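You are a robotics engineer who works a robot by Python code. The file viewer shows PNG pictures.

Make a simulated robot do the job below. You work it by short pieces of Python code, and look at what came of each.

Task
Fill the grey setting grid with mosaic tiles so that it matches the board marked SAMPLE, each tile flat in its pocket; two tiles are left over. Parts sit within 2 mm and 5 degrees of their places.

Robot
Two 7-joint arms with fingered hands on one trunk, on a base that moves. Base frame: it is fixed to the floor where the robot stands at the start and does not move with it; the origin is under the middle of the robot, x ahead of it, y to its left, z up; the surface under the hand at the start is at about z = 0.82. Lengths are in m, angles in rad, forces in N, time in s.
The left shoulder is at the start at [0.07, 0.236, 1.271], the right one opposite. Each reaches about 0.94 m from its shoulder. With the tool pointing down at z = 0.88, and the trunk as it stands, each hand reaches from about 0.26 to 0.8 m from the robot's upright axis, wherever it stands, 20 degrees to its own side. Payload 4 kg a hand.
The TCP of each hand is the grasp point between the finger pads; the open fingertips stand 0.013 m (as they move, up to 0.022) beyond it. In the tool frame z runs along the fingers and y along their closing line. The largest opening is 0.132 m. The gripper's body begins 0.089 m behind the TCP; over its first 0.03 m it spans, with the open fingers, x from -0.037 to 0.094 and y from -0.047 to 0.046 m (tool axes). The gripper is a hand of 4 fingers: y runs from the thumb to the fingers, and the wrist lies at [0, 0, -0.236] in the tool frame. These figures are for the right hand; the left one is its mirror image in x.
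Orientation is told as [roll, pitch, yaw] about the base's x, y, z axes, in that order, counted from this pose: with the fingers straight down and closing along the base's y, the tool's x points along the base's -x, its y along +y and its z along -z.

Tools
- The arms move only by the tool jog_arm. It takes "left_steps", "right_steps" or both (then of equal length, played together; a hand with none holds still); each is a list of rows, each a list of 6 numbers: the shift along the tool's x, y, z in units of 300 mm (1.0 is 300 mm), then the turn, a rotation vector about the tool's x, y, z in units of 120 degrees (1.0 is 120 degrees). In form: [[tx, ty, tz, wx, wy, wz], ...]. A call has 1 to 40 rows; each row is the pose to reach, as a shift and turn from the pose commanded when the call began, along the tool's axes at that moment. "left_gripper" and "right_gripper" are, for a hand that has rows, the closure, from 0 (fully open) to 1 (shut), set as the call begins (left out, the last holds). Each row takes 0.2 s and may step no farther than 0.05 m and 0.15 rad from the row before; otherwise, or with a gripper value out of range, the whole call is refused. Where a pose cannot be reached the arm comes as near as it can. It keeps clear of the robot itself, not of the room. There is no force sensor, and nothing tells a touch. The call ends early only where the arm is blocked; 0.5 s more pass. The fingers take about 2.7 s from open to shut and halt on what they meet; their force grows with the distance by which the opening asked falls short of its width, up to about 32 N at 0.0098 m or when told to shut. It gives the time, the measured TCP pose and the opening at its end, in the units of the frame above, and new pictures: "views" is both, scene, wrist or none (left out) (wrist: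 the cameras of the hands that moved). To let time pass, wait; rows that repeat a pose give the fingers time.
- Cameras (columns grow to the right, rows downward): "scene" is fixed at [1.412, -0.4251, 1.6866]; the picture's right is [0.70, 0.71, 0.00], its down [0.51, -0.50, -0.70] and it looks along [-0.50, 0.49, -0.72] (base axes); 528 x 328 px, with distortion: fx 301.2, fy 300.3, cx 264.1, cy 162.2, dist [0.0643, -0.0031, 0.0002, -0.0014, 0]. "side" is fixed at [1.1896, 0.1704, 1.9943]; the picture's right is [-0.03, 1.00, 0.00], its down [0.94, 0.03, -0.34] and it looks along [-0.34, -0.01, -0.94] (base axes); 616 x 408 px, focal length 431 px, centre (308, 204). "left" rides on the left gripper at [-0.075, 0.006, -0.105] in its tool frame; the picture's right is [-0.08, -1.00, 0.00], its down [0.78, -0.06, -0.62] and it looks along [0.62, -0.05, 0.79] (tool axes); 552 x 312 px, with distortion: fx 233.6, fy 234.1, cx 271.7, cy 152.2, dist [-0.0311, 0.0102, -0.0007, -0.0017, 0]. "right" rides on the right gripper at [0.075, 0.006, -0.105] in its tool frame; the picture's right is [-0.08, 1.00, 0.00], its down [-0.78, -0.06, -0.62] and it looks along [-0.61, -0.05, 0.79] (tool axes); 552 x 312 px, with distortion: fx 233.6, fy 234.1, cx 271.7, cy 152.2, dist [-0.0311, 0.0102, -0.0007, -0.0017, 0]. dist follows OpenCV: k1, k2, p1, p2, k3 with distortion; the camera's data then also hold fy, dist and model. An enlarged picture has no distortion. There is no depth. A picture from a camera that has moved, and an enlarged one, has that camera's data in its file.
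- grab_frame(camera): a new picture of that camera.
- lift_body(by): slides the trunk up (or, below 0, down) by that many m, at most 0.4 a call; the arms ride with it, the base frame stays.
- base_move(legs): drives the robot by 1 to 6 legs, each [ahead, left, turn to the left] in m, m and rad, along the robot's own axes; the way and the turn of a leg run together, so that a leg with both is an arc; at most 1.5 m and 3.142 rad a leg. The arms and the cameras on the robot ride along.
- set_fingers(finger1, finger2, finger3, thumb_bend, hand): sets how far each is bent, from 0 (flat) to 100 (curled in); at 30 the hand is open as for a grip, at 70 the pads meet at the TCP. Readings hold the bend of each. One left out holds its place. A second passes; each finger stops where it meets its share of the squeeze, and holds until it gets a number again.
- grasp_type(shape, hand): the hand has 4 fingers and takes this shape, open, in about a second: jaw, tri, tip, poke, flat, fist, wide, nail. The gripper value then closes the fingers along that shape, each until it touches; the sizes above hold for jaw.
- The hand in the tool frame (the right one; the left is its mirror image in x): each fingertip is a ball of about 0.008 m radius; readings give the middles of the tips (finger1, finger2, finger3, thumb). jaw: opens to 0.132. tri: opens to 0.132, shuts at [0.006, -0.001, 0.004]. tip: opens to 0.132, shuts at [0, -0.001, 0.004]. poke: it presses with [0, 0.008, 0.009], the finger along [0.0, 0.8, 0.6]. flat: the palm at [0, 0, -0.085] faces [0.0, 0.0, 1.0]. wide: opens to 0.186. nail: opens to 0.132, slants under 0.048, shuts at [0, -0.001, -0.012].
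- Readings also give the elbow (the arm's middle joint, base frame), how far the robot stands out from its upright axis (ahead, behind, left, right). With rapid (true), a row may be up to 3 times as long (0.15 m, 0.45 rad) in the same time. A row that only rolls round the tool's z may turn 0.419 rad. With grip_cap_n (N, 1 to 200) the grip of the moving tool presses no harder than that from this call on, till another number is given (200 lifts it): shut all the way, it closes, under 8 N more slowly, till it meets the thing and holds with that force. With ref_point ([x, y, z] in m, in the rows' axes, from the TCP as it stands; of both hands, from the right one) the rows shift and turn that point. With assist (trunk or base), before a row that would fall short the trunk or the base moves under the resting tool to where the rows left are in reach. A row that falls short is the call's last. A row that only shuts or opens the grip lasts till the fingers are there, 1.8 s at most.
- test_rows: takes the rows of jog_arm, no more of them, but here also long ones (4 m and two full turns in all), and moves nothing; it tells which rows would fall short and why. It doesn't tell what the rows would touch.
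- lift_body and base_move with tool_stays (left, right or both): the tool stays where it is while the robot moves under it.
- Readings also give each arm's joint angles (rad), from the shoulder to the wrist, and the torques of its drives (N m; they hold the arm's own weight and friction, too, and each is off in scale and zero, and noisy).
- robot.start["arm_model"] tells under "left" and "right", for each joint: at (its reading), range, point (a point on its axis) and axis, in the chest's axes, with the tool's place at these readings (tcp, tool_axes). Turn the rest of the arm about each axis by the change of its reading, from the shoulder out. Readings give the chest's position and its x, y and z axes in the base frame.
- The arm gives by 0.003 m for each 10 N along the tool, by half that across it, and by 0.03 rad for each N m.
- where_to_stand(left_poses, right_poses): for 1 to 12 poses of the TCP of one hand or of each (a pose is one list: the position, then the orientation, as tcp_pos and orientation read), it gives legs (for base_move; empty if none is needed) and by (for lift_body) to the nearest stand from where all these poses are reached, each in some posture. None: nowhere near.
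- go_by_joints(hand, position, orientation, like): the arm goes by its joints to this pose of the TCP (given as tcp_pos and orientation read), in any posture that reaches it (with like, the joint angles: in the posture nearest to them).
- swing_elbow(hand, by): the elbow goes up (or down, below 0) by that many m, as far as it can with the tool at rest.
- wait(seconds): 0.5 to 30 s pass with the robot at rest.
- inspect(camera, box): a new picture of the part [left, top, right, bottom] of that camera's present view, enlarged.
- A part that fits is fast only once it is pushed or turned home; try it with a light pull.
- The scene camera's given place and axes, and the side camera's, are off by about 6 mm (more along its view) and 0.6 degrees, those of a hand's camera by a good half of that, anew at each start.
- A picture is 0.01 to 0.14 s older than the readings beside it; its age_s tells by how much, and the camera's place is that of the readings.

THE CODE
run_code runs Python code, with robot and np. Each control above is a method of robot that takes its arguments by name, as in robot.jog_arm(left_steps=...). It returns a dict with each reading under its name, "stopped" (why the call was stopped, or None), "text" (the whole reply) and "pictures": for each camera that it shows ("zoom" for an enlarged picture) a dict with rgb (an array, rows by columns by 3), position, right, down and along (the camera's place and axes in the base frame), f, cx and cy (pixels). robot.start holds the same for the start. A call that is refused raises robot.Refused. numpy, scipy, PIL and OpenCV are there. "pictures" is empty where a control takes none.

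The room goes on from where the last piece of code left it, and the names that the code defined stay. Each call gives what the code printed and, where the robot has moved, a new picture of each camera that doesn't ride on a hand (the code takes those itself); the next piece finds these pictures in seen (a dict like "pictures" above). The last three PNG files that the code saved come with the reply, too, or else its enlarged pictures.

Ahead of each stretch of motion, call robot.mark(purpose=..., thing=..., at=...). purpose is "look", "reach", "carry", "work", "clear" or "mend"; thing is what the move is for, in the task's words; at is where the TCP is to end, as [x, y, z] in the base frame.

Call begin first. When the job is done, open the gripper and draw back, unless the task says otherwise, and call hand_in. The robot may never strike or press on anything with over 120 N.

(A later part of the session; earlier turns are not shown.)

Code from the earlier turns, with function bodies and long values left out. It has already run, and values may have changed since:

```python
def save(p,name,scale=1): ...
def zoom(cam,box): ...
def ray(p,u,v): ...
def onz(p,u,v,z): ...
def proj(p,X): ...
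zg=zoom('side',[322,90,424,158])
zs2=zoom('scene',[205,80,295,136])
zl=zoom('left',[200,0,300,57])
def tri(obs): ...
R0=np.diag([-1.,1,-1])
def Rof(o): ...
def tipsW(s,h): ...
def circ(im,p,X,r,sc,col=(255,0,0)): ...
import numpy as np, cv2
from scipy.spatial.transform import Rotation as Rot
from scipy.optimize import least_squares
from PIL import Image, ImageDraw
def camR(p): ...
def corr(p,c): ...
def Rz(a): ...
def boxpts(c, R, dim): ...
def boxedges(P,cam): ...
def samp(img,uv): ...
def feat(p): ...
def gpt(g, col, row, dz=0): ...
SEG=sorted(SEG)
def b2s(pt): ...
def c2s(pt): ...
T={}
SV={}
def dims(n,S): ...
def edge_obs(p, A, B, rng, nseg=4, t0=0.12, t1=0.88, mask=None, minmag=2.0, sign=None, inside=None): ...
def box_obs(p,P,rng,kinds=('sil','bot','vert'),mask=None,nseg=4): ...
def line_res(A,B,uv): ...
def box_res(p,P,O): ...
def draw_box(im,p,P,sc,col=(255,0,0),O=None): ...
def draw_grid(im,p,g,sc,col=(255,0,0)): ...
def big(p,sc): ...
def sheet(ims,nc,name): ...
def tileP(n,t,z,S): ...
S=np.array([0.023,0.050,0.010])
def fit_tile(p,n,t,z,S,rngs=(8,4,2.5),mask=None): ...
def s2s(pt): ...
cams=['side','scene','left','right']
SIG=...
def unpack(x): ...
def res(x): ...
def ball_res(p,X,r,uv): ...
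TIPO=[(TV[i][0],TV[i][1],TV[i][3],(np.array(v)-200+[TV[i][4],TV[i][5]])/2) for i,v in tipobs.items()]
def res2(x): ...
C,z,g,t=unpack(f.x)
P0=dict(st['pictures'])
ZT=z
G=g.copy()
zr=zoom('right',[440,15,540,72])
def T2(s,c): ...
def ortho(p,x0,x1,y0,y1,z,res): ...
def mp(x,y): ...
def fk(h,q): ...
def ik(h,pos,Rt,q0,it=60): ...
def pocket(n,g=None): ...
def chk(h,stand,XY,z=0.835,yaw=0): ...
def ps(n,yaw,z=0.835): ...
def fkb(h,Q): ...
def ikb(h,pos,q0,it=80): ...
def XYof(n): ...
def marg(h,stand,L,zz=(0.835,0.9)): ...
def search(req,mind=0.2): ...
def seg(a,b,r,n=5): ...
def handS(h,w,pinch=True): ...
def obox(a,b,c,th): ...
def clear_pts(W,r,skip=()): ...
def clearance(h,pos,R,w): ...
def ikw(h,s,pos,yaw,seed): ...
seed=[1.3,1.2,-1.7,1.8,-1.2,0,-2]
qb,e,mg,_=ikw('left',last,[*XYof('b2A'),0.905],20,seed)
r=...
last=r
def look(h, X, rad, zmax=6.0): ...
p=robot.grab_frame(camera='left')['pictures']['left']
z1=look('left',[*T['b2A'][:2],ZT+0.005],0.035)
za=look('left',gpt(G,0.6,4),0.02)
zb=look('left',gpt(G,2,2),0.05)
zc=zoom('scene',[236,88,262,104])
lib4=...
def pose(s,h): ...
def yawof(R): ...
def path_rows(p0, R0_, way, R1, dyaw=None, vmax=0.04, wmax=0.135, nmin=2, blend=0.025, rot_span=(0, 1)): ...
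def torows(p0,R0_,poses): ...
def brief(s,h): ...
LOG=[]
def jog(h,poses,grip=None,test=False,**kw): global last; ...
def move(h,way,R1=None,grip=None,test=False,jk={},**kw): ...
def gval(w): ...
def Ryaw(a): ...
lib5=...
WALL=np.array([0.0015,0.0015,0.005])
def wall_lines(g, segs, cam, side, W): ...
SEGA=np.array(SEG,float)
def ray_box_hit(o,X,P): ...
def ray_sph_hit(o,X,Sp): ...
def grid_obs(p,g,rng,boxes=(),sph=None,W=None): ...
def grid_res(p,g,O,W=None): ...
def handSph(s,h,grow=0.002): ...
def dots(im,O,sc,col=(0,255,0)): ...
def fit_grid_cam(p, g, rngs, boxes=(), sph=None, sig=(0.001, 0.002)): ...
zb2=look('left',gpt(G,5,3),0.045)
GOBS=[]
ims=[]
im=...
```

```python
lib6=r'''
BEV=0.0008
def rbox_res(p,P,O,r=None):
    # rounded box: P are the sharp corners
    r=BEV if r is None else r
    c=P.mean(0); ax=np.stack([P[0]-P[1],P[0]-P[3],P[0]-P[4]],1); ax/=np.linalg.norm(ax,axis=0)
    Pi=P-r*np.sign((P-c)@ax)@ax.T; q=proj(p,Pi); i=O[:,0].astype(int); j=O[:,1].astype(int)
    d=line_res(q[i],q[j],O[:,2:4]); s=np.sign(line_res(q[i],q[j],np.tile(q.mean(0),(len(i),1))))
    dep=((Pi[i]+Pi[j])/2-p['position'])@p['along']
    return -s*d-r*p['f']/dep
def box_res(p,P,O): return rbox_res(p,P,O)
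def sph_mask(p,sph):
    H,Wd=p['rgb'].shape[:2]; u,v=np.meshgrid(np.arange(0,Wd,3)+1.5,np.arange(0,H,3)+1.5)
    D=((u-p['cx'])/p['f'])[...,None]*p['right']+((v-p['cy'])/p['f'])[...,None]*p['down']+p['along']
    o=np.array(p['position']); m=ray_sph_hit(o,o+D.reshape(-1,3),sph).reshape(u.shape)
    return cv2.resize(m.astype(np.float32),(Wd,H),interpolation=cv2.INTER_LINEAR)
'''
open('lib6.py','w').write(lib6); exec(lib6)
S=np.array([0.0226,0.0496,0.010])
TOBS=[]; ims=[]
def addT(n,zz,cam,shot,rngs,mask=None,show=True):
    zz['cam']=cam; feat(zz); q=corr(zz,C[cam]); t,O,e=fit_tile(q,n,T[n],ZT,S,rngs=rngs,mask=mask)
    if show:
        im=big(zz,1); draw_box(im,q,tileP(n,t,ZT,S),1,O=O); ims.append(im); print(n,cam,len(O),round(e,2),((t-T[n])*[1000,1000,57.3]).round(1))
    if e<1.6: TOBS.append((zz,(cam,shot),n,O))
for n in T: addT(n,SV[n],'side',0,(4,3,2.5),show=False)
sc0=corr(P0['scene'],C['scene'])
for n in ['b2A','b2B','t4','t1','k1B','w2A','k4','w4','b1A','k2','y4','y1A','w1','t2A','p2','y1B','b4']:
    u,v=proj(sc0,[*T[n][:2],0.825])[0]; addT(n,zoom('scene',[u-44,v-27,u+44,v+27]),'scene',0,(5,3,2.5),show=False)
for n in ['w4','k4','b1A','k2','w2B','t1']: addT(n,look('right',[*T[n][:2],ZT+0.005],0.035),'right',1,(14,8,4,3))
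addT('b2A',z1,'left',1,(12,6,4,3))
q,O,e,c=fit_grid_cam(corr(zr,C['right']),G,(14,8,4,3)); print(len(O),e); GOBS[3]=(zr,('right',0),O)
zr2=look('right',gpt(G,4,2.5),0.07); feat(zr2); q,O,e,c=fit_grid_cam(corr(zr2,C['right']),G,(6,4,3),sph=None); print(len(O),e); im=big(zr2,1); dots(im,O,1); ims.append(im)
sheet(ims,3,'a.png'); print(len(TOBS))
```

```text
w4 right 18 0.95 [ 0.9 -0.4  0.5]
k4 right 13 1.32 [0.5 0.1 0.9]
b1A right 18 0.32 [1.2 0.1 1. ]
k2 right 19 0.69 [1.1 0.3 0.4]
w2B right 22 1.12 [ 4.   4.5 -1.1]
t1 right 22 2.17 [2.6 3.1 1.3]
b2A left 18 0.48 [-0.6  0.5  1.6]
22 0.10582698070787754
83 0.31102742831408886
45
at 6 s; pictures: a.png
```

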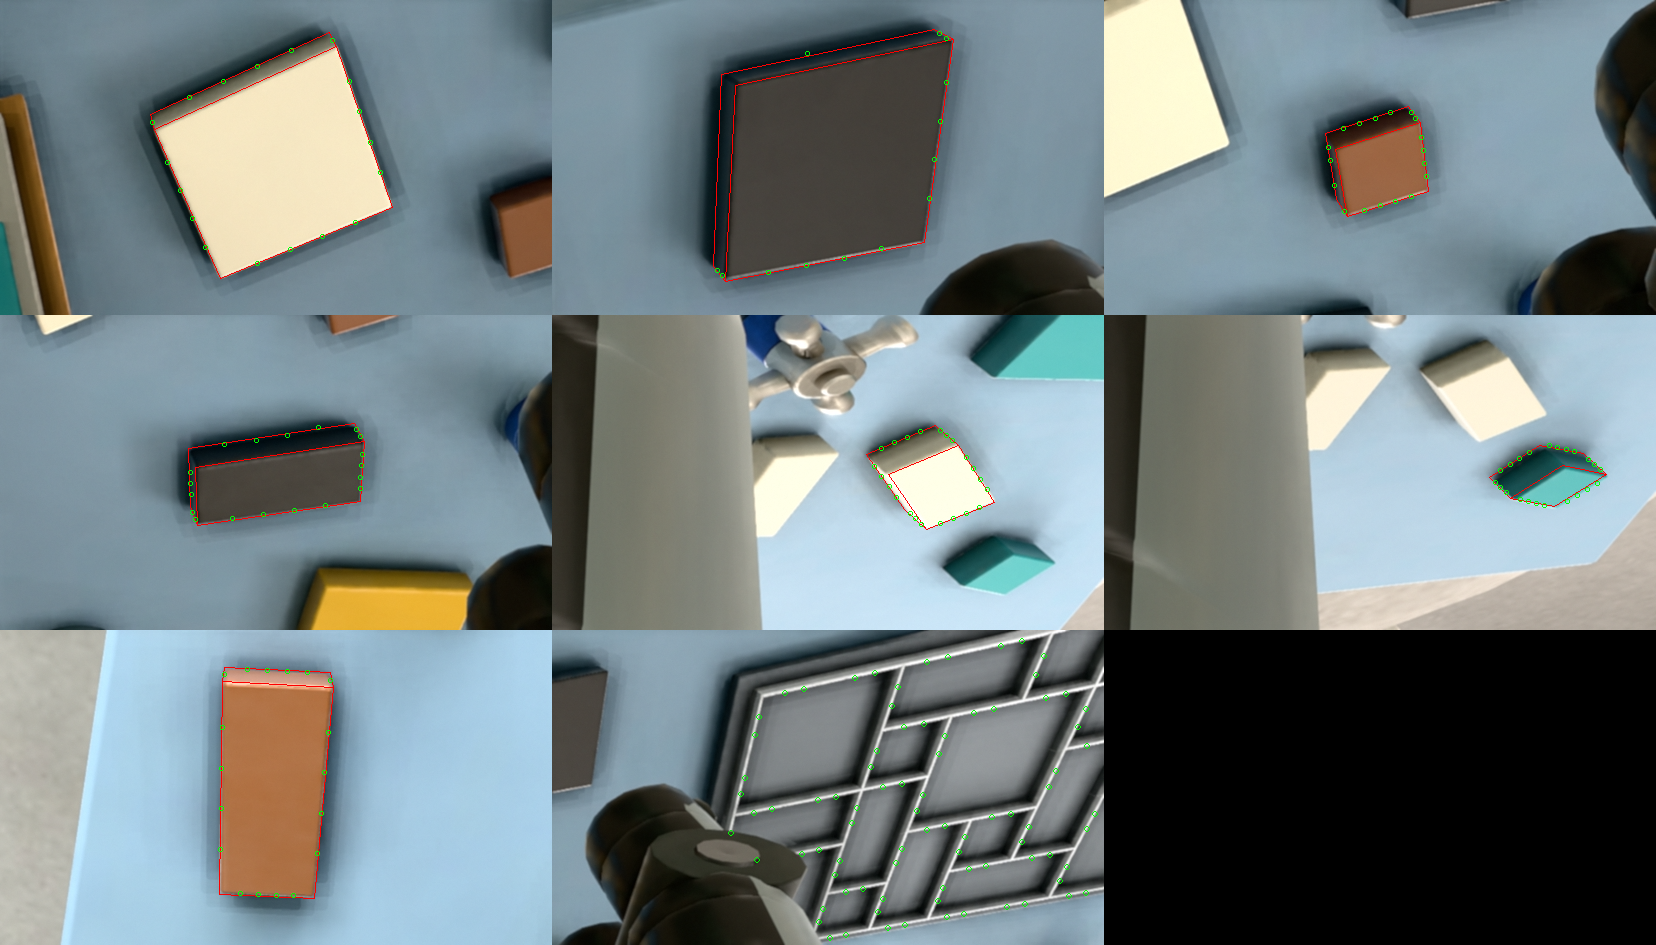

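```python
GOBS.append((zr2,('right',1),O))
lib7=r'''
def shotcorr(p,c,d):
    # mount correction c in camera axes, then the reading's error d in base axes about the camera
    q=corr(p,c)
    if d is None: return q
    Rm=Rot.from_rotvec(d[3:]).as_matrix(); piv=q['position']-[0,0,0.105]
    q['position']=piv+Rm@(q['position']-piv)+d[:3]
    for k in ('right','down','along'): q[k]=Rm@q[k]
    return q
def BA(verbose=True):
    global C,G,ZT,S,WALL,BEV,SH
    shots=sorted({s for _,s,*_ in GOBS+TOBS if s[0] in('left','right')})
    nm=sorted({o[2] for o in TOBS})
    x0=np.r_[np.concatenate([C[c] for c in cams]),ZT,G,S,WALL[:2],BEV,0.008,0.0094,np.concatenate([T0[n] for n in nm]),np.zeros(6*len(shots))]
    io=38+3*len(nm)
    blocks=[]
    def ci(c): return list(range(6*cams.index(c),6*cams.index(c)+6))
    def si(s): return list(range(io+6*shots.index(s),io+6*shots.index(s)+6)) if s in shots else []
    for zz,s,O in GOBS:
        blocks.append((ci(s[0])+si(s)+[25,26,27,28,29,33,34],lambda x,zz=zz,s=s,O=O:grid_res(shotcorr(zz,x[ci(s[0])],x[si(s)] if si(s) else None),x[25:30],O,np.r_[x[33:35],0.005])/(0.6*max(1,np.sqrt(len(O)/40)))))
    for zz,s,n,O in TOBS:
        ti=[38+3*nm.index(n)+k for k in range(3)]
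        blocks.append((ci(s[0])+si(s)+ti+[24,30,31,32,35],lambda x,zz=zz,s=s,O=O,n=n,ti=ti:rbox_res(shotcorr(zz,x[ci(s[0])],x[si(s)] if si(s) else None),tileP(n,x[ti],x[24],x[30:33]),O,x[35])/0.9))
    for zz,X,k,uv in TIPO:
        blocks.append((ci(zz['cam'])+[36,37],lambda x,zz=zz,X=X,k=k,uv=uv:ball_res(corr(zz,x[ci(zz['cam'])]),X,x[36+int(k==3)],uv)/(0.0012 if zz['cam'] in('side','scene') else 0.0008)))
    pi=list(range(24))+[33,34,35,36,37]+list(range(io,len(x0))); mu=np.r_[np.zeros(24),0.0015,0.0015,0.0008,0.008,0.0094,np.zeros(6*len(shots))]
    sg=np.r_[np.concatenate([SIG[c] for c in cams]),0.0003,0.0005,0.0003,0.0003,0.0004,np.tile([0.0004]*3+[0.0014]*3,len(shots))]
    x=x0.copy()
    for it in range(6):
        H=np.zeros((len(x),len(x))); g=np.zeros(len(x)); H[pi,pi]+=1/sg**2; g[pi]+=(x[pi]-mu)/sg**2; cost=[]
        for idx,fn in blocks:
            r=fn(x); J=np.zeros((len(r),len(idx)))
            for k,i in enumerate(idx):
                x2=x.copy(); x2[i]+=1e-6; J[:,k]=(fn(x2)-r)/1e-6
            w=1/np.sqrt(1+r*r); H[np.ix_(idx,idx)]+=J.T@(J*w[:,None]); g[idx]+=J.T@(r*w); cost.append(np.sqrt(np.mean(r*r)))
        x-=np.linalg.solve(H,g)
    sd=np.sqrt(np.diag(np.linalg.inv(H)))
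    C={c:x[ci(c)] for c in cams}; ZT=x[24]; G=x[25:30].copy(); S=x[30:33].copy(); WALL=np.r_[x[33:35],0.005]; BEV=x[35]; SH={s:x[si(s)] for s in shots}
    for k,n in enumerate(nm):
        T0[n]=x[38+3*k:41+3*k].copy()
        if n not in MOVED: T[n]=T0[n].copy()
    if verbose:
        for c in cams: print(c,(C[c]*1000).round(1),(sd[ci(c)]*1000).round(1))
        print('ZT',round(ZT,5),sd[24].round(4),'G',G*1000,(sd[25:30]*1000).round(2),'S',S*1000,'wall',WALL*1000,'bev',BEV*1000,x[36:38]*1000)
        print('rms',np.round(cost,1)); print('shots rms',np.sqrt(np.mean(np.array(list(SH.values()))**2,0))*1000)
'''
open('lib7.py','w').write(lib7); exec(lib7)
T0={n:T[n].copy() for n in T}; MOVED=set()
BA()
print(T['b2A'],SH)
```

```text
side [ 5.5  0.8  9.7  3.4  2.8 -4.5] [1.7 1.5 1.3 1.1 1.1 1.1]
scene [ -2.6   8.5  -9.1   4.2   2.4 -12.3] [1.8 1.  1.6 0.6 1.1 0.9]
left [-1.3  0.1 -6.3  3.6  0.4  2.5] [0.5 0.5 0.6 1.5 1.5 1.4]
right [-0.7 -2.   2.2  6.7 -2.8 -4.3] [0.5 0.4 0.6 1.4 1.4 1.3]
ZT 0.81948 0.0006 G [489.9197 350.2928 831.6503 152.9166  26.8885] [0.36 0.38 0.58 1.2  0.03] S [22.7333 49.7016  9.9909] wall [1.1742 1.7207 5.    ] bev 0.8042890211798396 [8.0196 9.4093]
rms [0.4 0.3 0.3 0.2 0.1 0.1 0.4 0.3 0.3 0.2 0.3 0.3 0.6 1.  0.6 0.5 0.7 0.6 0.2 0.4 1.2 0.5 0.4 0.2 0.6 0.2 0.5 0.3 0.2 0.4 0.5 1.  1.3 0.2 0.1 0.4 0.2 0.5 0.4
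 0.4 0.3 0.3 1.2 0.2 0.2 0.2 0.8 1.4 0.3 1.1 0.7 0.4 0.1 0.3 0.1 0.2 0.1 0.4 0.2 0.4 0.3 0.3]
shots rms [0.0552 0.0785 0.2054 0.2462 0.252  0.2992]
[0.4251 0.5495 0.3723] {('left', 0): array([-0.0001,  0.0001, -0.0002,  0.0002, -0.0002, -0.0003]), ('left', 1): array([ 0.0001, -0.0001,  0.0003, -0.0004,  0.    ,  0.0004]), ('right', 0): array([ 0.    ,  0.    , -0.    , -0.0002,  0.    ,  0.0002]), ('right', 1): array([-0.0001, -0.0001, -0.0002, -0.0001,  0.0005,  0.    ])}
at 6 s; pictures: none, as the robot has not moved
```

```python
n='b2A'; h='left'
r=move(h,[[*T[n][:2],ZT+0.037]],Ryaw(T[n][2]),grip=gval(0.034),nmin=9)
z2=look(h,[*T[n][:2],ZT+0.012],0.038); q=corr(z2,C[h]); im=big(z2,2); draw_box(im,q,tileP(n,T[n],ZT,S),2)
for X in tipsW(last,h): circ(im,q,X,0.008,2)
im.save('a.png'); print(last['left_fingertips'],last['left_bend'])
u,v=proj(corr(P0['side'],C['side']),[*T[n][:2],0.85])[0]; save(zoom('side',[u-51,v-34,u+51,v+34]),'b.png',2)
u,v=proj(corr(P0['scene'],C['scene']),[*T[n][:2],0.85])[0]; save(zoom('scene',[u-44,v-27,u+44,v+27]),'c.png',2)
```

```text
9 rows l t=8.3 stop=None tcp=[0.4227 0.5488 0.8556] rpy=[ 0.06 -0.11 21.26] w=0.0334 tips=[0.0004 0.0152 0.0024] [ 0.0005 -0.0285  0.0034] q=[ 1.51  1.42 -1.81  1.62 -1.26 -0.03 -2.57] chest=1.272 err mm [-2.4 -0.7 -0.9]
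[[-0.0226, 0.101, -0.0101], [0.0004, 0.0152, 0.0024], [0.0224, 0.1003, -0.0109], [0.0005, -0.0285, 0.0034]] [2.0, 67.0, 2.0, 58.0]
at 8 s; pictures: scene, side, a.png, b.png, c.png
```

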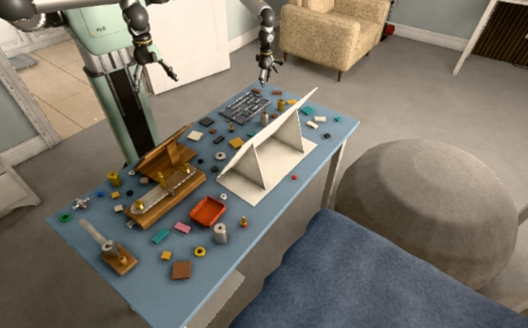

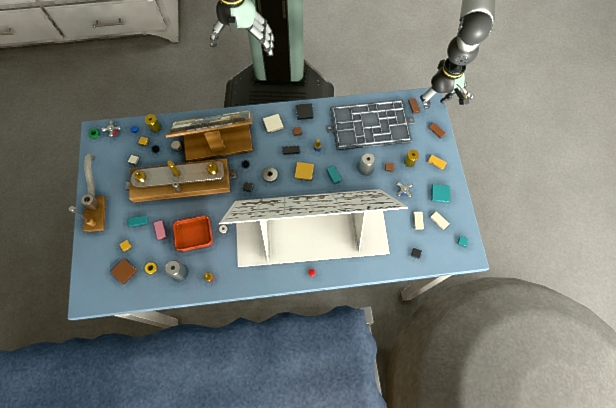

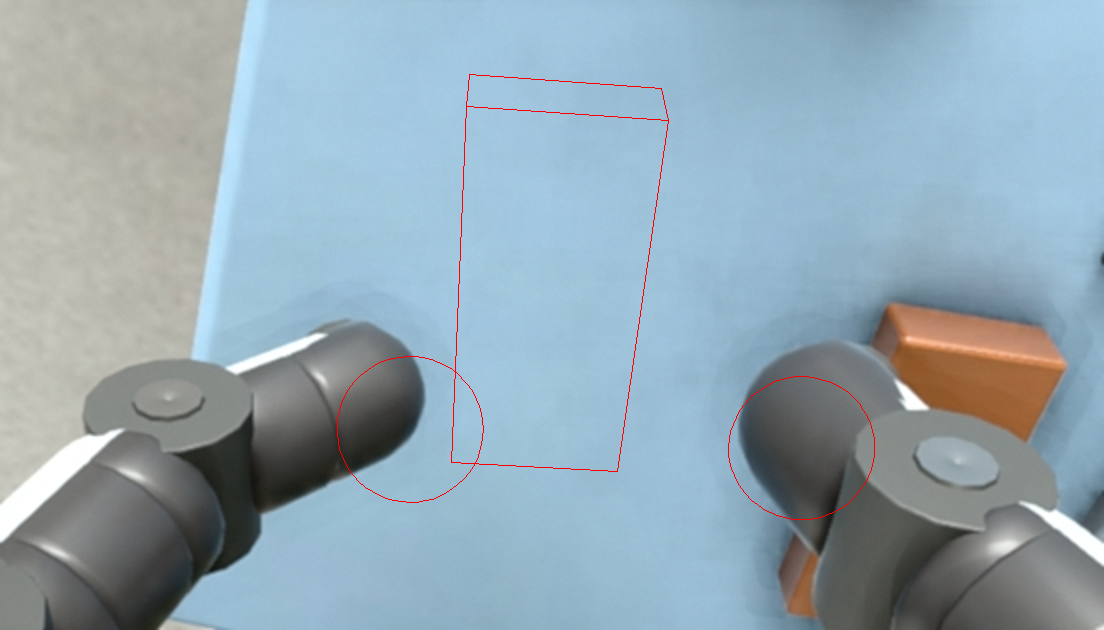

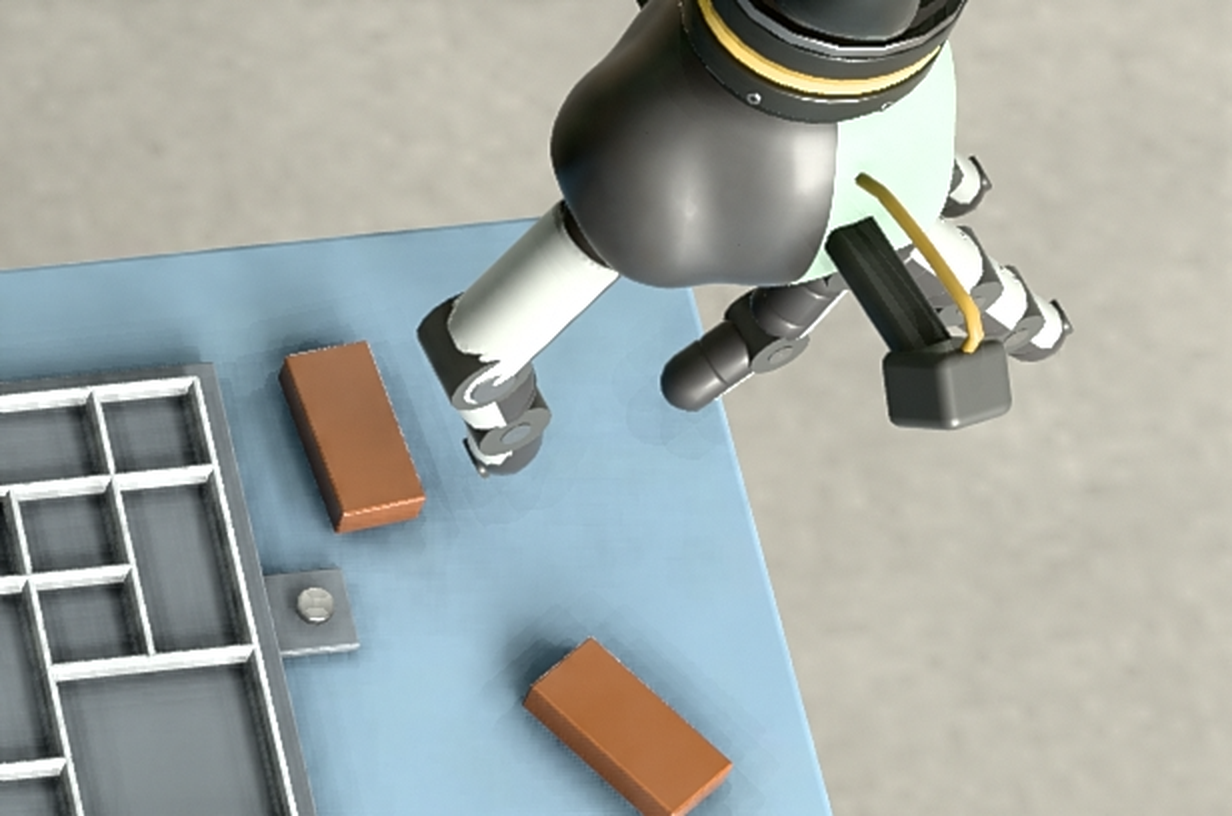

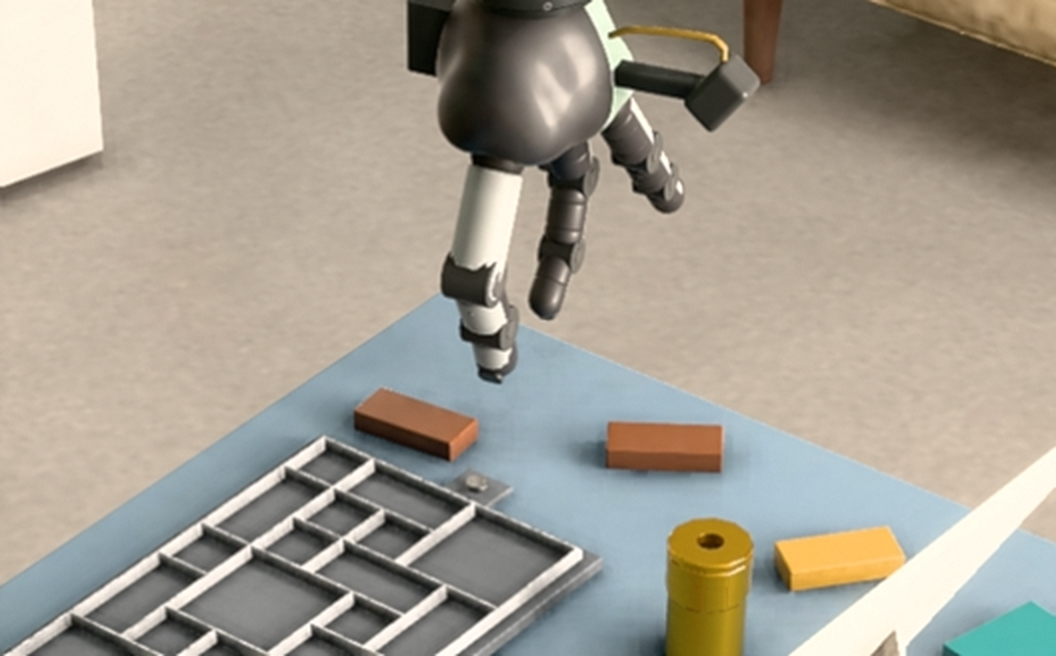

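```python
r=robot.grab_frame(camera='left'); print(r['text']); print(r.keys())
print(last['text'])
sd_=corr(P0['side'],C['side']); sc_=corr(P0['scene'],C['scene'])
u,v=proj(sd_,[*T[n][:2],0.85])[0]; za_=corr(zoom('side',[u-51,v-34,u+51,v+34]),C['side'])
u,v=proj(sc_,[*T[n][:2],0.85])[0]; zb_=corr(zoom('scene',[u-44,v-27,u+44,v+27]),C['scene'])
p_,R_=pose(last,'left')
for a,b in [((690,382),(547,300)),((503,443),(497,362))]:
    X,e=tri([(za_,a[0]/2,a[1]/2),(zb_,b[0]/2,b[1]/2)]); print(X,e,R_.T@(X-p_))
print('tile',tri([(za_,423/2,498/2),(zb_,477/2,421/2)]),tri([(za_,345/2,514/2),(zb_,451/2,441/2)]))
save(r['pictures']['left'],'a.png',2)
```

```text
taken
dict_keys(['stopped', 'text', 'taken', 'pictures'])
time: 8.3
left_tcp_pos: [0.4227, 0.5488, 0.8556]
left_orientation: [0.001, -0.002, 0.371]
left_width: 0.0334
left_shape: tip
left_bend: [2.0, 67.0, 2.0, 58.0]
left_fingertips: [[-0.0226, 0.101, -0.0101], [0.0004, 0.0152, 0.0024], [0.0224, 0.1003, -0.0109], [0.0005, -0.0285, 0.0034]]
left_joint angles: [1.508, 1.415, -1.813, 1.62, -1.264, -0.03, -2.571]
left_joint torques: [10.88, 1.92, 7.62, 0.41, -0.04, -0.09, 0.06]
left_elbow: [0.1515, 0.5739, 1.2574]
right_tcp_pos: [0.4113, -0.0206, 1.0735]
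right_orientation: [-0.002, 0.004, 0.0]
right_width: 0.1318
right_shape: jaw
right_bend: [30.0, 30.0, 30.0, 30.0]
right_fingertips: [[0.023, 0.0743, 0.005], [-0.0001, 0.0739, 0.0057], [-0.0236, 0.074, 0.0054], [0.0002, -0.0742, 0.0041]]
right_joint angles: [1.976, 0.302, -1.628, 2.03, -1.454, 0.374, 1.738]
right_joint torques: [21.13, 1.93, 11.01, -2.98, -0.12, 0.07, -0.02]
right_elbow: [0.3842, -0.3094, 1.4027]
left joints allow a turn about the tool's z of: [0.349, -5.585]
trunk travel left (down, up): [-0.75, 0.19]
robot x, y, heading: [-0.0041, 0.0, -0.004]
stands out: [0.519, 0.288, 0.665, 0.366]
chest position: [0.0049, 0.0022, 1.2718]
chest axes: [[1.0, 0.0, -0.0031], [0.0, 1.0, -0.0019], [0.0031, 0.0019, 1.0]]
[0.4178 0.5683 0.8519] [0. 0.] [-0.0025  0.0199  0.0037]
[0.4364 0.5199 0.8496] [0. 0.] [-0.0023 -0.0319  0.006 ]
tile (array([0.4402, 0.5044, 0.8289]), array([0.0001, 0.0001])) (array([0.4468, 0.4832, 0.8311]), array([0.0003, 0.0003]))
at 8 s; pictures: a.png
```

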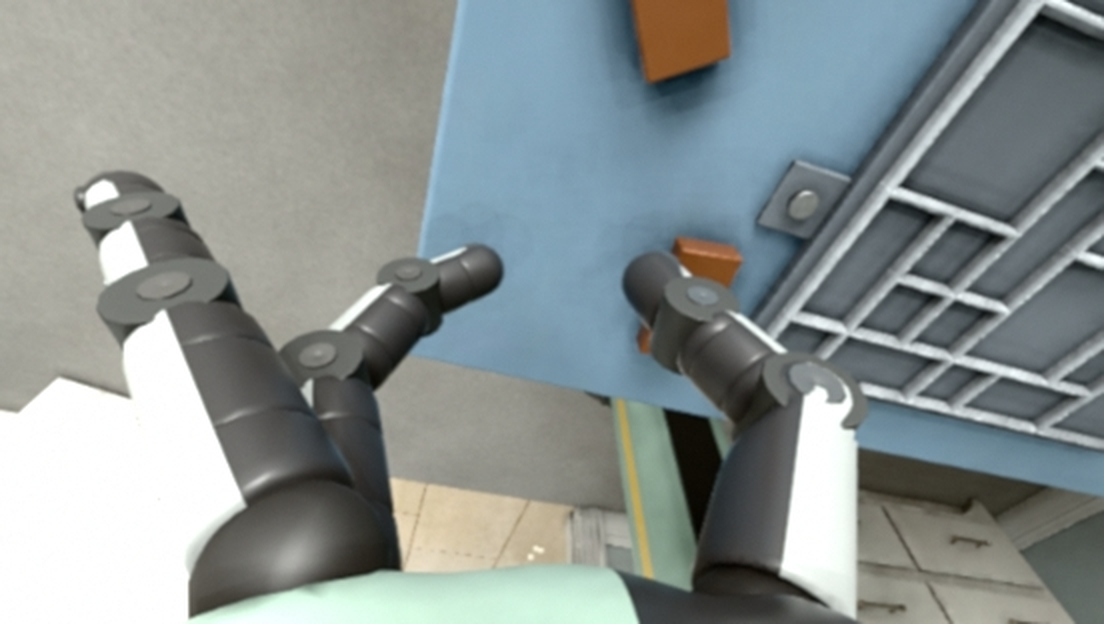

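```python
r=robot.wait(seconds=0.5); print(r['text']); 
prev=last; last=r
p0=np.array([0.4262,0.5494,0.9039]); Rp=Rof([0.001,0,0.343])
ps_=path_rows(p0,Rp,[[*T[n][:2],ZT+0.037]],Ryaw(T[n][2]),nmin=9)
print(np.array([p for p,_ in ps_])); print(np.array(torows(p0,Rp,ps_)))
z2=look(h,[*T[n][:2],ZT+0.025],0.038); q=corr(z2,C[h]); im=big(z2,2)
for X in tipsW(last,h): circ(im,q,X,0.008,2)
im.save('a.png')
```

```text
time: 8.8
left_tcp_pos: [0.4227, 0.5488, 0.8558]
left_orientation: [0.001, -0.002, 0.371]
left_width: 0.0339
left_shape: tip
left_bend: [2.0, 60.0, 2.0, 60.0]
left_fingertips: [[-0.0226, 0.101, -0.0101], [0.0002, 0.0238, 0.0047], [0.0224, 0.1003, -0.0109], [-0.0002, -0.0273, 0.0044]]
left_joint angles: [1.508, 1.415, -1.813, 1.62, -1.264, -0.03, -2.571]
left_joint torques: [11.3, 1.46, 7.43, -0.28, -0.02, -0.08, 0.03]
left_elbow: [0.1515, 0.5739, 1.2574]
right_tcp_pos: [0.4113, -0.0206, 1.0736]
right_orientation: [-0.002, 0.002, 0.0]
right_width: 0.1318
right_shape: jaw
right_bend: [30.0, 30.0, 30.0, 30.0]
right_fingertips: [[0.023, 0.0743, 0.005], [-0.0001, 0.0739, 0.0057], [-0.0236, 0.074, 0.0054], [0.0002, -0.0742, 0.0041]]
right_joint angles: [1.976, 0.302, -1.628, 2.03, -1.454, 0.374, 1.738]
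right_joint torques: [20.57, 2.02, 10.93, -3.23, -0.11, -0.1, -0.04]
right_elbow: [0.3842, -0.3094, 1.4027]
trunk travel left (down, up): [-0.75, 0.19]
robot x, y, heading: [-0.0041, 0.0, -0.004]
stands out: [0.519, 0.288, 0.665, 0.366]
chest position: [0.0049, 0.0022, 1.2718]
chest axes: [[1.0, 0.0, -0.0031], [0.0, 1.0, -0.0019], [0.0031, 0.0019, 1.0]]
[[0.4261 0.5494 0.9015]
 [0.4261 0.5494 0.8975]
 [0.4259 0.5494 0.8917]
 [0.4257 0.5494 0.8843]
 [0.4255 0.5495 0.8757]
 [0.4254 0.5495 0.8684]
 [0.4252 0.5495 0.8627]
 [0.4252 0.5495 0.8588]
 [0.4251 0.5495 0.8565]]
[[ 0.0002  0.0001  0.0079  0.      0.     -0.0007]
 [ 0.0005  0.0002  0.0214  0.0001  0.     -0.0019]
 [ 0.0009  0.0004  0.0406  0.0001  0.     -0.0036]
 [ 0.0014  0.0006  0.0653  0.0002  0.     -0.0058]
 [ 0.002   0.0008  0.094   0.0003  0.     -0.0083]
 [ 0.0025  0.0011  0.1184  0.0004  0.     -0.0105]
 [ 0.0029  0.0012  0.1372  0.0004  0.     -0.0121]
 [ 0.0032  0.0013  0.1504  0.0005  0.     -0.0133]
 [ 0.0033  0.0014  0.1581  0.0005  0.     -0.014 ]]
at 9 s; pictures: scene, side, a.png
```

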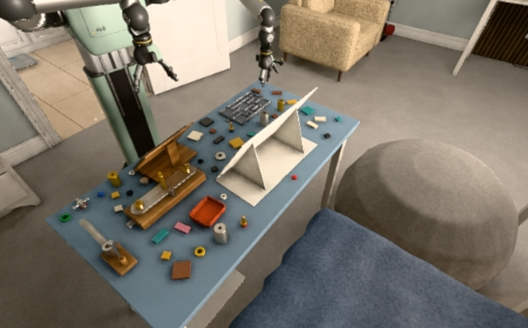

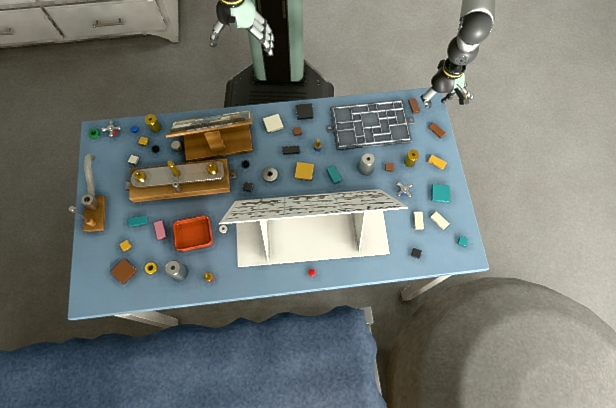

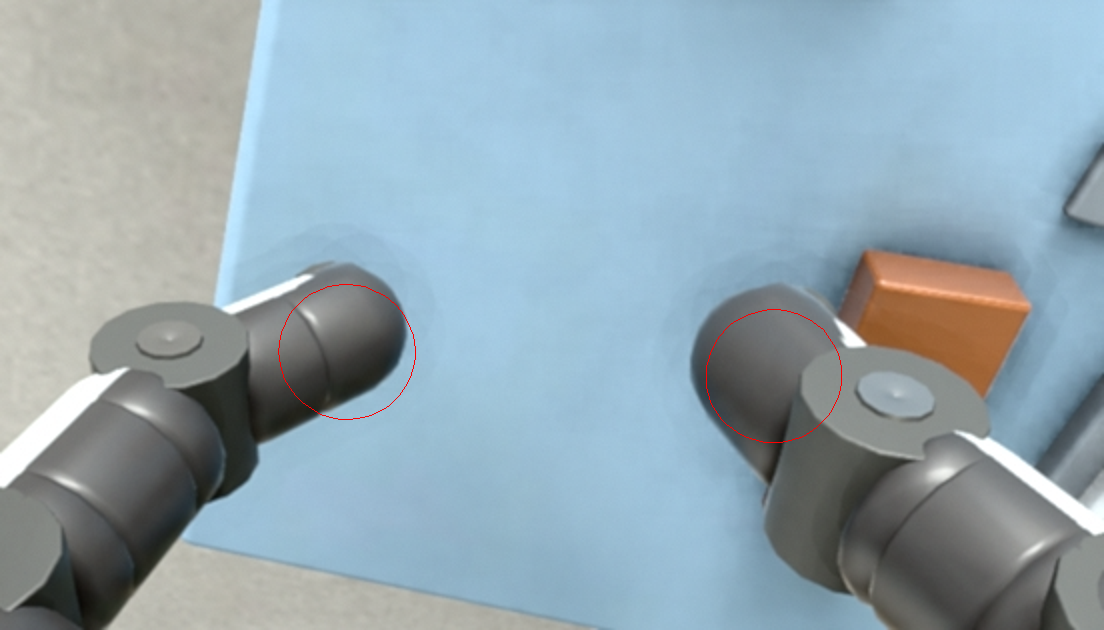

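```python
def fixed_view(cam,X):
    p=corr(P0[cam],C[cam]); u,v=proj(p,X)[0]; hw,hh=(51,34) if cam=='side' else (44,27.3)
    z=zoom(cam,[u-hw,v-hh,u+hw,v+hh]); z['cam']=cam; feat(z); return corr(z,C[cam])
MOVED.add('b2A'); t=np.array([0.420,0.486,np.radians(18)]); ims=[]
for cam in('side','scene'):
    q=fixed_view(cam,[*t[:2],0.825]); t2,O,e=fit_tile(q,'b2A',t,ZT,S,rngs=(6,4,2.5,2.5)); print(cam,t2,np.degrees(t2[2]),e)
    im=big(q,1.6); draw_box(im,q,tileP('b2A',t2,ZT,S),1.6,O=O); ims.append(im)
    if cam=='side':
        T['b2A']=t2; t=t2
        for sg in(1,-1):
            X=np.r_[t[:2]+sg*0.040*np.array([np.cos(t[2]),np.sin(t[2])]),ZT+0.005]; circ(im,q,X,0.0094,1.6,(255,255,0))
sheet(ims,2,'a.png')
# did anything else move?
for m in T:
    if m=='b2A': continue
    q=fixed_view('side',[*T[m][:2],0.825]); t2,O,e=fit_tile(q,m,T[m],ZT,S,rngs=(4,2.5)); print(m,((t2-T[m])*[1000,1000,57]).round(1),round(e,1),end='; ')
```

```text
side [0.4194 0.4878 0.2621] 15.016739723711876 0.2158134668107945
scene [0.4192 0.4879 0.265 ] 15.18138639532277 0.2494868698501706
y1A [0.  0.  0.2] 0.2; w1 [-0.   0.  -0.2] 0.2; t2A [-0.  -0.1 -0.1] 0.2; p2 [-0. -0.  0.] 0.3; y1B [-0.  -0.   0.2] 0.3; b4 [0.1 0.  0.1] 0.6; k1A [0.1 0.2 0.2] 1.0; w4 [-0.1  0.2 -0.2] 0.5; k4 [ 0.2 -0.1 -0.3] 0.3; b1A [-0.2 -0.  -0.2] 0.5; k2 [ 0.2  0.  -0.7] 0.3; y4 [ 0. -0.  0.] 0.2; t2B [ 0.  -0.   0.2] 0.4; b1B [ 0.   0.  -0.6] 1.1; b2B [-0. -0. -0.] 0.3; y2 [-0.1  0.1  0. ] 0.2; t4 [-0.  -0.1  0.1] 0.2; w2A [ 0.  -0.  -0.2] 0.2; w2B [ 0.1 -0.   0.6] 0.4; t1 [ 0.   0.1 -0.2] 0.3; k1B [-0.  0.  0.] 0.2;
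at 9 s; pictures: a.png
```

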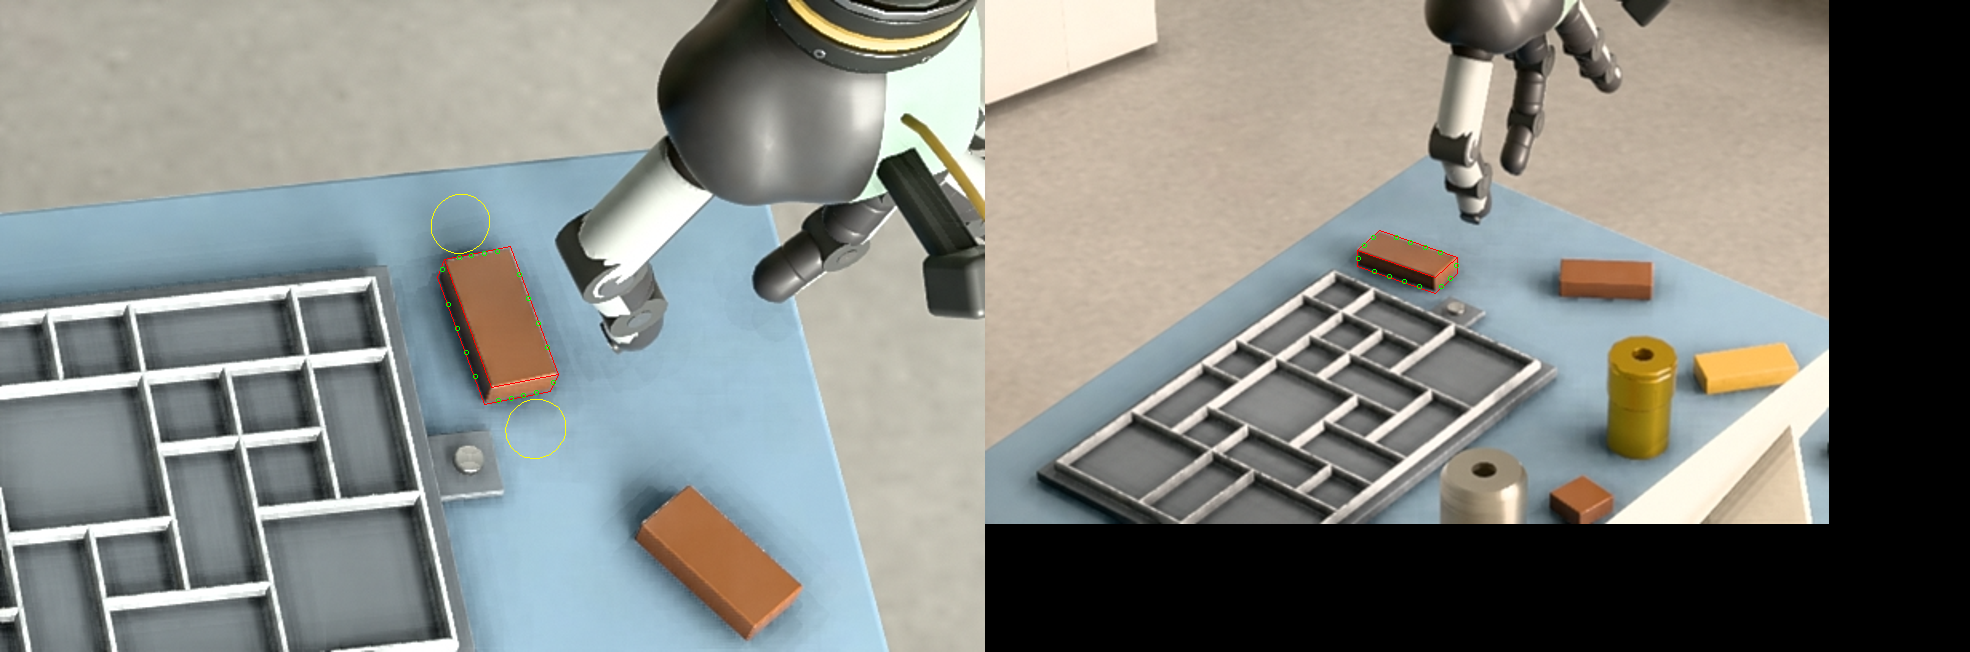

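```python
n='b2A'; yaw=T[n][2]+np.pi/2
robot.mark(purpose='mend',thing='brown long mosaic tile that slid',at=[float(T[n][0]),float(T[n][1]),float(ZT+0.014)])
p0,_=pose(last,h); tgt=np.r_[T[n][:2],ZT+0.042]
r=move(h,[(p0+tgt)/2+[0,0,0.015],tgt],Ryaw(yaw),grip=gval(0.061))
def show_tile(h,n,name='a.png',fit=True,rngs=(12,6,3,3)):
    z=look(h,[*T[n][:2],ZT+0.012],0.036); feat(z); q=corr(z,C[h]); m=sph_mask(q,handSph(last,h,0.0015)); im=big(z,2)
    draw_box(im,q,tileP(n,T[n],ZT,S),2,(255,255,0)); t,O,e=fit_tile(q,n,T[n],ZT,S,rngs=rngs,mask=m); draw_box(im,q,tileP(n,t,ZT,S),2,O=O)
    for X in tipsW(last,h): circ(im,q,X,0.008,2)
    im.save(name); print('fit',n,len(O),round(e,2),((t-T[n])*[1000,1000,57.3]).round(1)); return z,t,O,e
z,t,O,e=show_tile(h,n)
```

```text
11 rows l t=11.3 stop=None tcp=[0.4213 0.4884 0.8621] rpy=[  0.29   0.23 105.54] w=0.0606 tips=[0.0007 0.0373 0.005 ] [ 0.0002 -0.0399  0.004 ] q=[ 1.52  1.39 -1.8   1.79 -1.3  -0.07 -0.91] chest=1.270 err mm [1.9 0.6 0.6]
fit b2A 20 0.55 [-0.3  1.4  0.4]
at 11 s; pictures: scene, side, a.png
```

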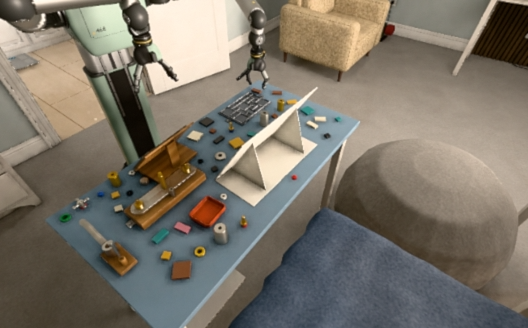

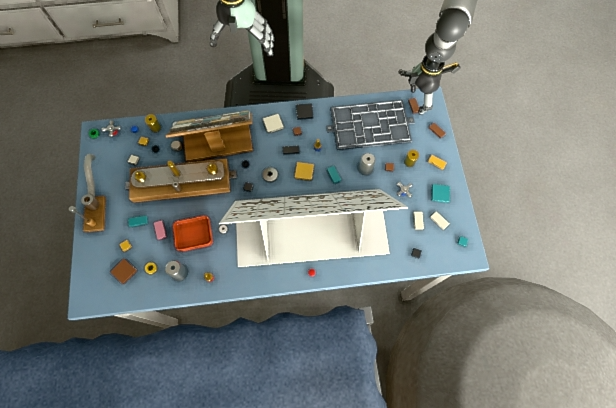

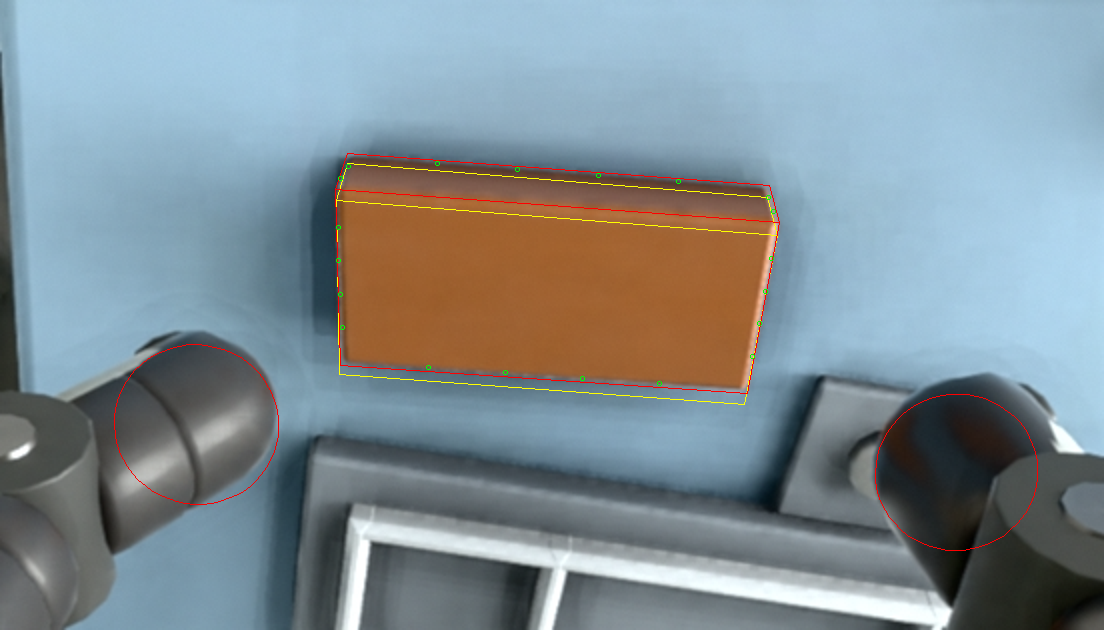

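```python
def tip_obs(z,h,s,rng=11):
    q=corr(z,C[h]); F=feat(z); out=[]
    for k,rad in((1,0.008),(3,0.0094)):
        X=tipsW(s,h)[k]; c=proj(q,X)[0]; other=proj(q,tipsW(s,h)[4-k])[0]; rp=rad*q['f']/((X-q['position'])@q['along'])
        sg=np.sign(other[0]-c[0]); uv=[]
        for a in np.radians(np.arange(-85,(60 if k==1 else 25),12)):
            d=np.array([sg*np.cos(a),np.sin(a)]); t_=np.array([-d[1],d[0]])
            for p_,m,nn in edge_obs(z,c+d*rp-t_*4,c+d*rp+t_*4,rng,nseg=1,t0=0,t1=1,inside=c,sign=np.array([1.,0,0]),minmag=4): uv.append(p_)
        if uv: out.append((z,X,k,np.array(uv)))
    return out
T0['b2X']=T['b2A'].copy(); T['b2X']=T['b2A'].copy()
for cam in('side','scene'):
    q=fixed_view(cam,[*T[n][:2],0.825]); mk=sph_mask(q,handSph(last,h,0.004)); t2,O2,e=fit_tile(q,n,T[n],ZT,S,rngs=(3,2.5),mask=mk); print(len(O2),e)
    TOBS.append((q,(cam,0),'b2X',O2))
TOBS.append((z,('left',3),'b2X',O))
new=tip_obs(z,'left',last)+tip_obs(z2,'left',r if False else dict(last,left_tcp_pos=[0.4227,0.5488,0.8558],left_orientation=[0.001,-0.002,0.371],left_fingertips=[[0,0,0],[0.0002,0.0238,0.0047],[0,0,0],[-0.0002,-0.0273,0.0044]]))
TIPO=[o for o in TIPO if o[0]['cam']!='left']+new
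zg3=look('left',gpt(G,1.5,3.5),0.045); feat(zg3); q,O3,e,c=fit_grid_cam(corr(zg3,C['left']),G,(9,5,3),sph=handSph(last,'left')); print(len(O3),e,c); GOBS.append((zg3,('left',3),O3))
BA()
T['b2A']=T0['b2X'].copy(); print(T['b2A'])
im=big(z,1.5); q=shotcorr(z,C['left'],SH[('left',3)]); draw_box(im,q,tileP(n,T[n],ZT,S),1.5)
for X,rr in zip(tipsW(last,h)[[1,3]],(0.008,0.0094)): circ(im,corr(z,C['left']),X,rr,1.5)
for o in new[:2]: dots(im,np.c_[o[3],o[3]],1.5)
im2=big(zg3,1.5); dots(im2,O3,1.5); sheet([im,im2],2,'a.png')
```

```text
18 0.506352714427346
14 0.2552638173002967
66 0.7970414808167916 [-0.0002  0.001   0.0001 -0.0026 -0.0009  0.0012]
side [ 6.4  0.8  9.7  3.8  2.4 -5.4] [1.6 1.4 1.2 1.  1.1 0.9]
scene [ -1.5   7.5  -8.8   4.    1.6 -13. ] [1.6 0.9 1.5 0.6 1.  0.8]
left [-1.1  1.4 -6.6  2.9  0.1  1.9] [0.3 0.3 0.5 1.2 1.3 1.2]
right [-0.7 -1.7  1.9  6.4 -2.4 -5. ] [0.5 0.4 0.6 1.4 1.4 1.3]
ZT 0.82024 0.0005 G [489.6169 350.2748 832.3039 153.741   26.8843] [0.27 0.27 0.44 1.06 0.03] S [22.7367 49.7132  9.9848] wall [1.2766 1.7926 5.    ] bev 0.8480627781875936 [7.7274 9.0588]
rms [0.4 0.2 0.6 0.2 0.1 0.1 0.4 0.9 0.3 0.3 0.2 0.3 0.3 0.6 1.  0.7 0.5 0.7 0.5 0.2 0.4 1.2 0.4 0.4 0.2 0.6 0.2 0.5 0.3 0.2 0.4 0.4 1.  1.3 0.2 0.1 0.4 0.2 0.5
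 0.4 0.4 0.2 0.3 1.2 0.2 0.2 0.2 0.7 1.3 0.3 1.1 0.7 0.4 0.6 0.3 0.5 0.3 0.3 0.2 0.1 0.2 0.2 0.3 0.3 0.1 1.4 1.2 0.7]
shots rms [0.2842 0.1984 0.1402 0.7519 0.741  0.8727]
[0.419  0.4876 0.2677]
at 11 s; pictures: a.png
```

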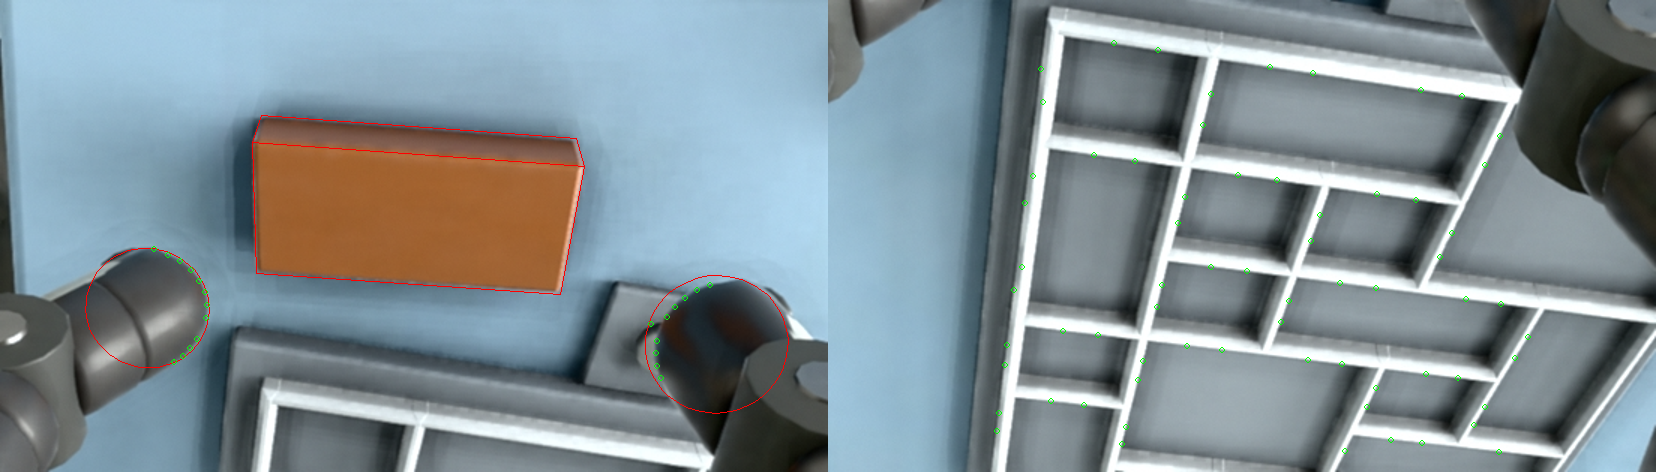

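```python
lib8=r'''
def jog(h,poses,grip=None,test=False,rel='cmd',**kw):
    # rel 'cmd': poses are commanded as given; 'meas': the present error is carried over
    global last
    pc,Rc=CMD[h]; p0,Rr=CMD[h] if rel=='cmd' else pose(last,h)
    rows=torows(p0,Rr,poses); a={h+'_steps':rows}
    if test: return robot.test_rows(**a)
    if grip is not None: a[h+'_gripper']=float(grip)
    a.update(kw); r=robot.jog_arm(**a); last=r; w=np.array(rows[-1])
    CMD[h]=(pc+Rc@w[:3]*0.3,Rc@Rot.from_rotvec(w[3:]*2*np.pi/3).as_matrix()); pm,Rm=pose(r,h)
    LOG.append((h,poses[-1],CMD[h],r))
    print(len(rows),'rows',brief(r,h),'| vs cmd',((pm-CMD[h][0])*1000).round(1),np.degrees(Rot.from_matrix(Rm@CMD[h][1].T).as_rotvec()).round(2),'vs aim',((pm-poses[-1][0])*1000).round(1))
    if r['stopped']: print(r['text'])
    return r
def move(h,way,R1=None,grip=None,test=False,rel='cmd',jk={},**kw):
    p0,Rr=CMD[h] if rel=='cmd' else pose(last,h)
    return jog(h,path_rows(p0,Rr,way,Rr if R1 is None else R1,**kw),grip,test,rel,**jk)
'''
open('lib8.py','w').write(lib8); exec(lib8)
pm,Rm=pose(last,'left'); CMD={'left':(pm+[0.0005,0.0001,0.0001],Ryaw(yawof(Rm)-np.radians(0.3))),'right':pose(last,'right')}
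yaw=T[n][2]+np.pi/2; Rg=Ryaw(yaw)
tgt=np.r_[T[n][:2],ZT+0.0138]+Rg@[0,0.0007,0]
robot.mark(purpose='reach',thing='brown long mosaic tile',at=[float(x) for x in tgt])
r=move(h,[tgt],Rg,rel='meas')
z,t,O,e=show_tile(h,n)
q=fixed_view('scene',tgt); save(q,'b.png',2)
```

```text
3 rows l t=12.4 stop=None tcp=[0.4188 0.4859 0.8363] rpy=[  0.     0.   105.37] w=0.0606 tips=[0.0007 0.0373 0.005 ] [ 0.0002 -0.0399  0.004 ] q=[ 1.46  1.38 -1.83  1.78 -1.22 -0.1  -0.92] chest=1.270 | vs cmd [-0.1 -1.8  2.2] [-0.3   0.22  0.33] vs aim [ 0.5 -1.5  2.3]
fit b2A 17 0.49 [-0.5 -0.3 -0.1]
at 12 s; pictures: scene, side, a.png, b.png
```

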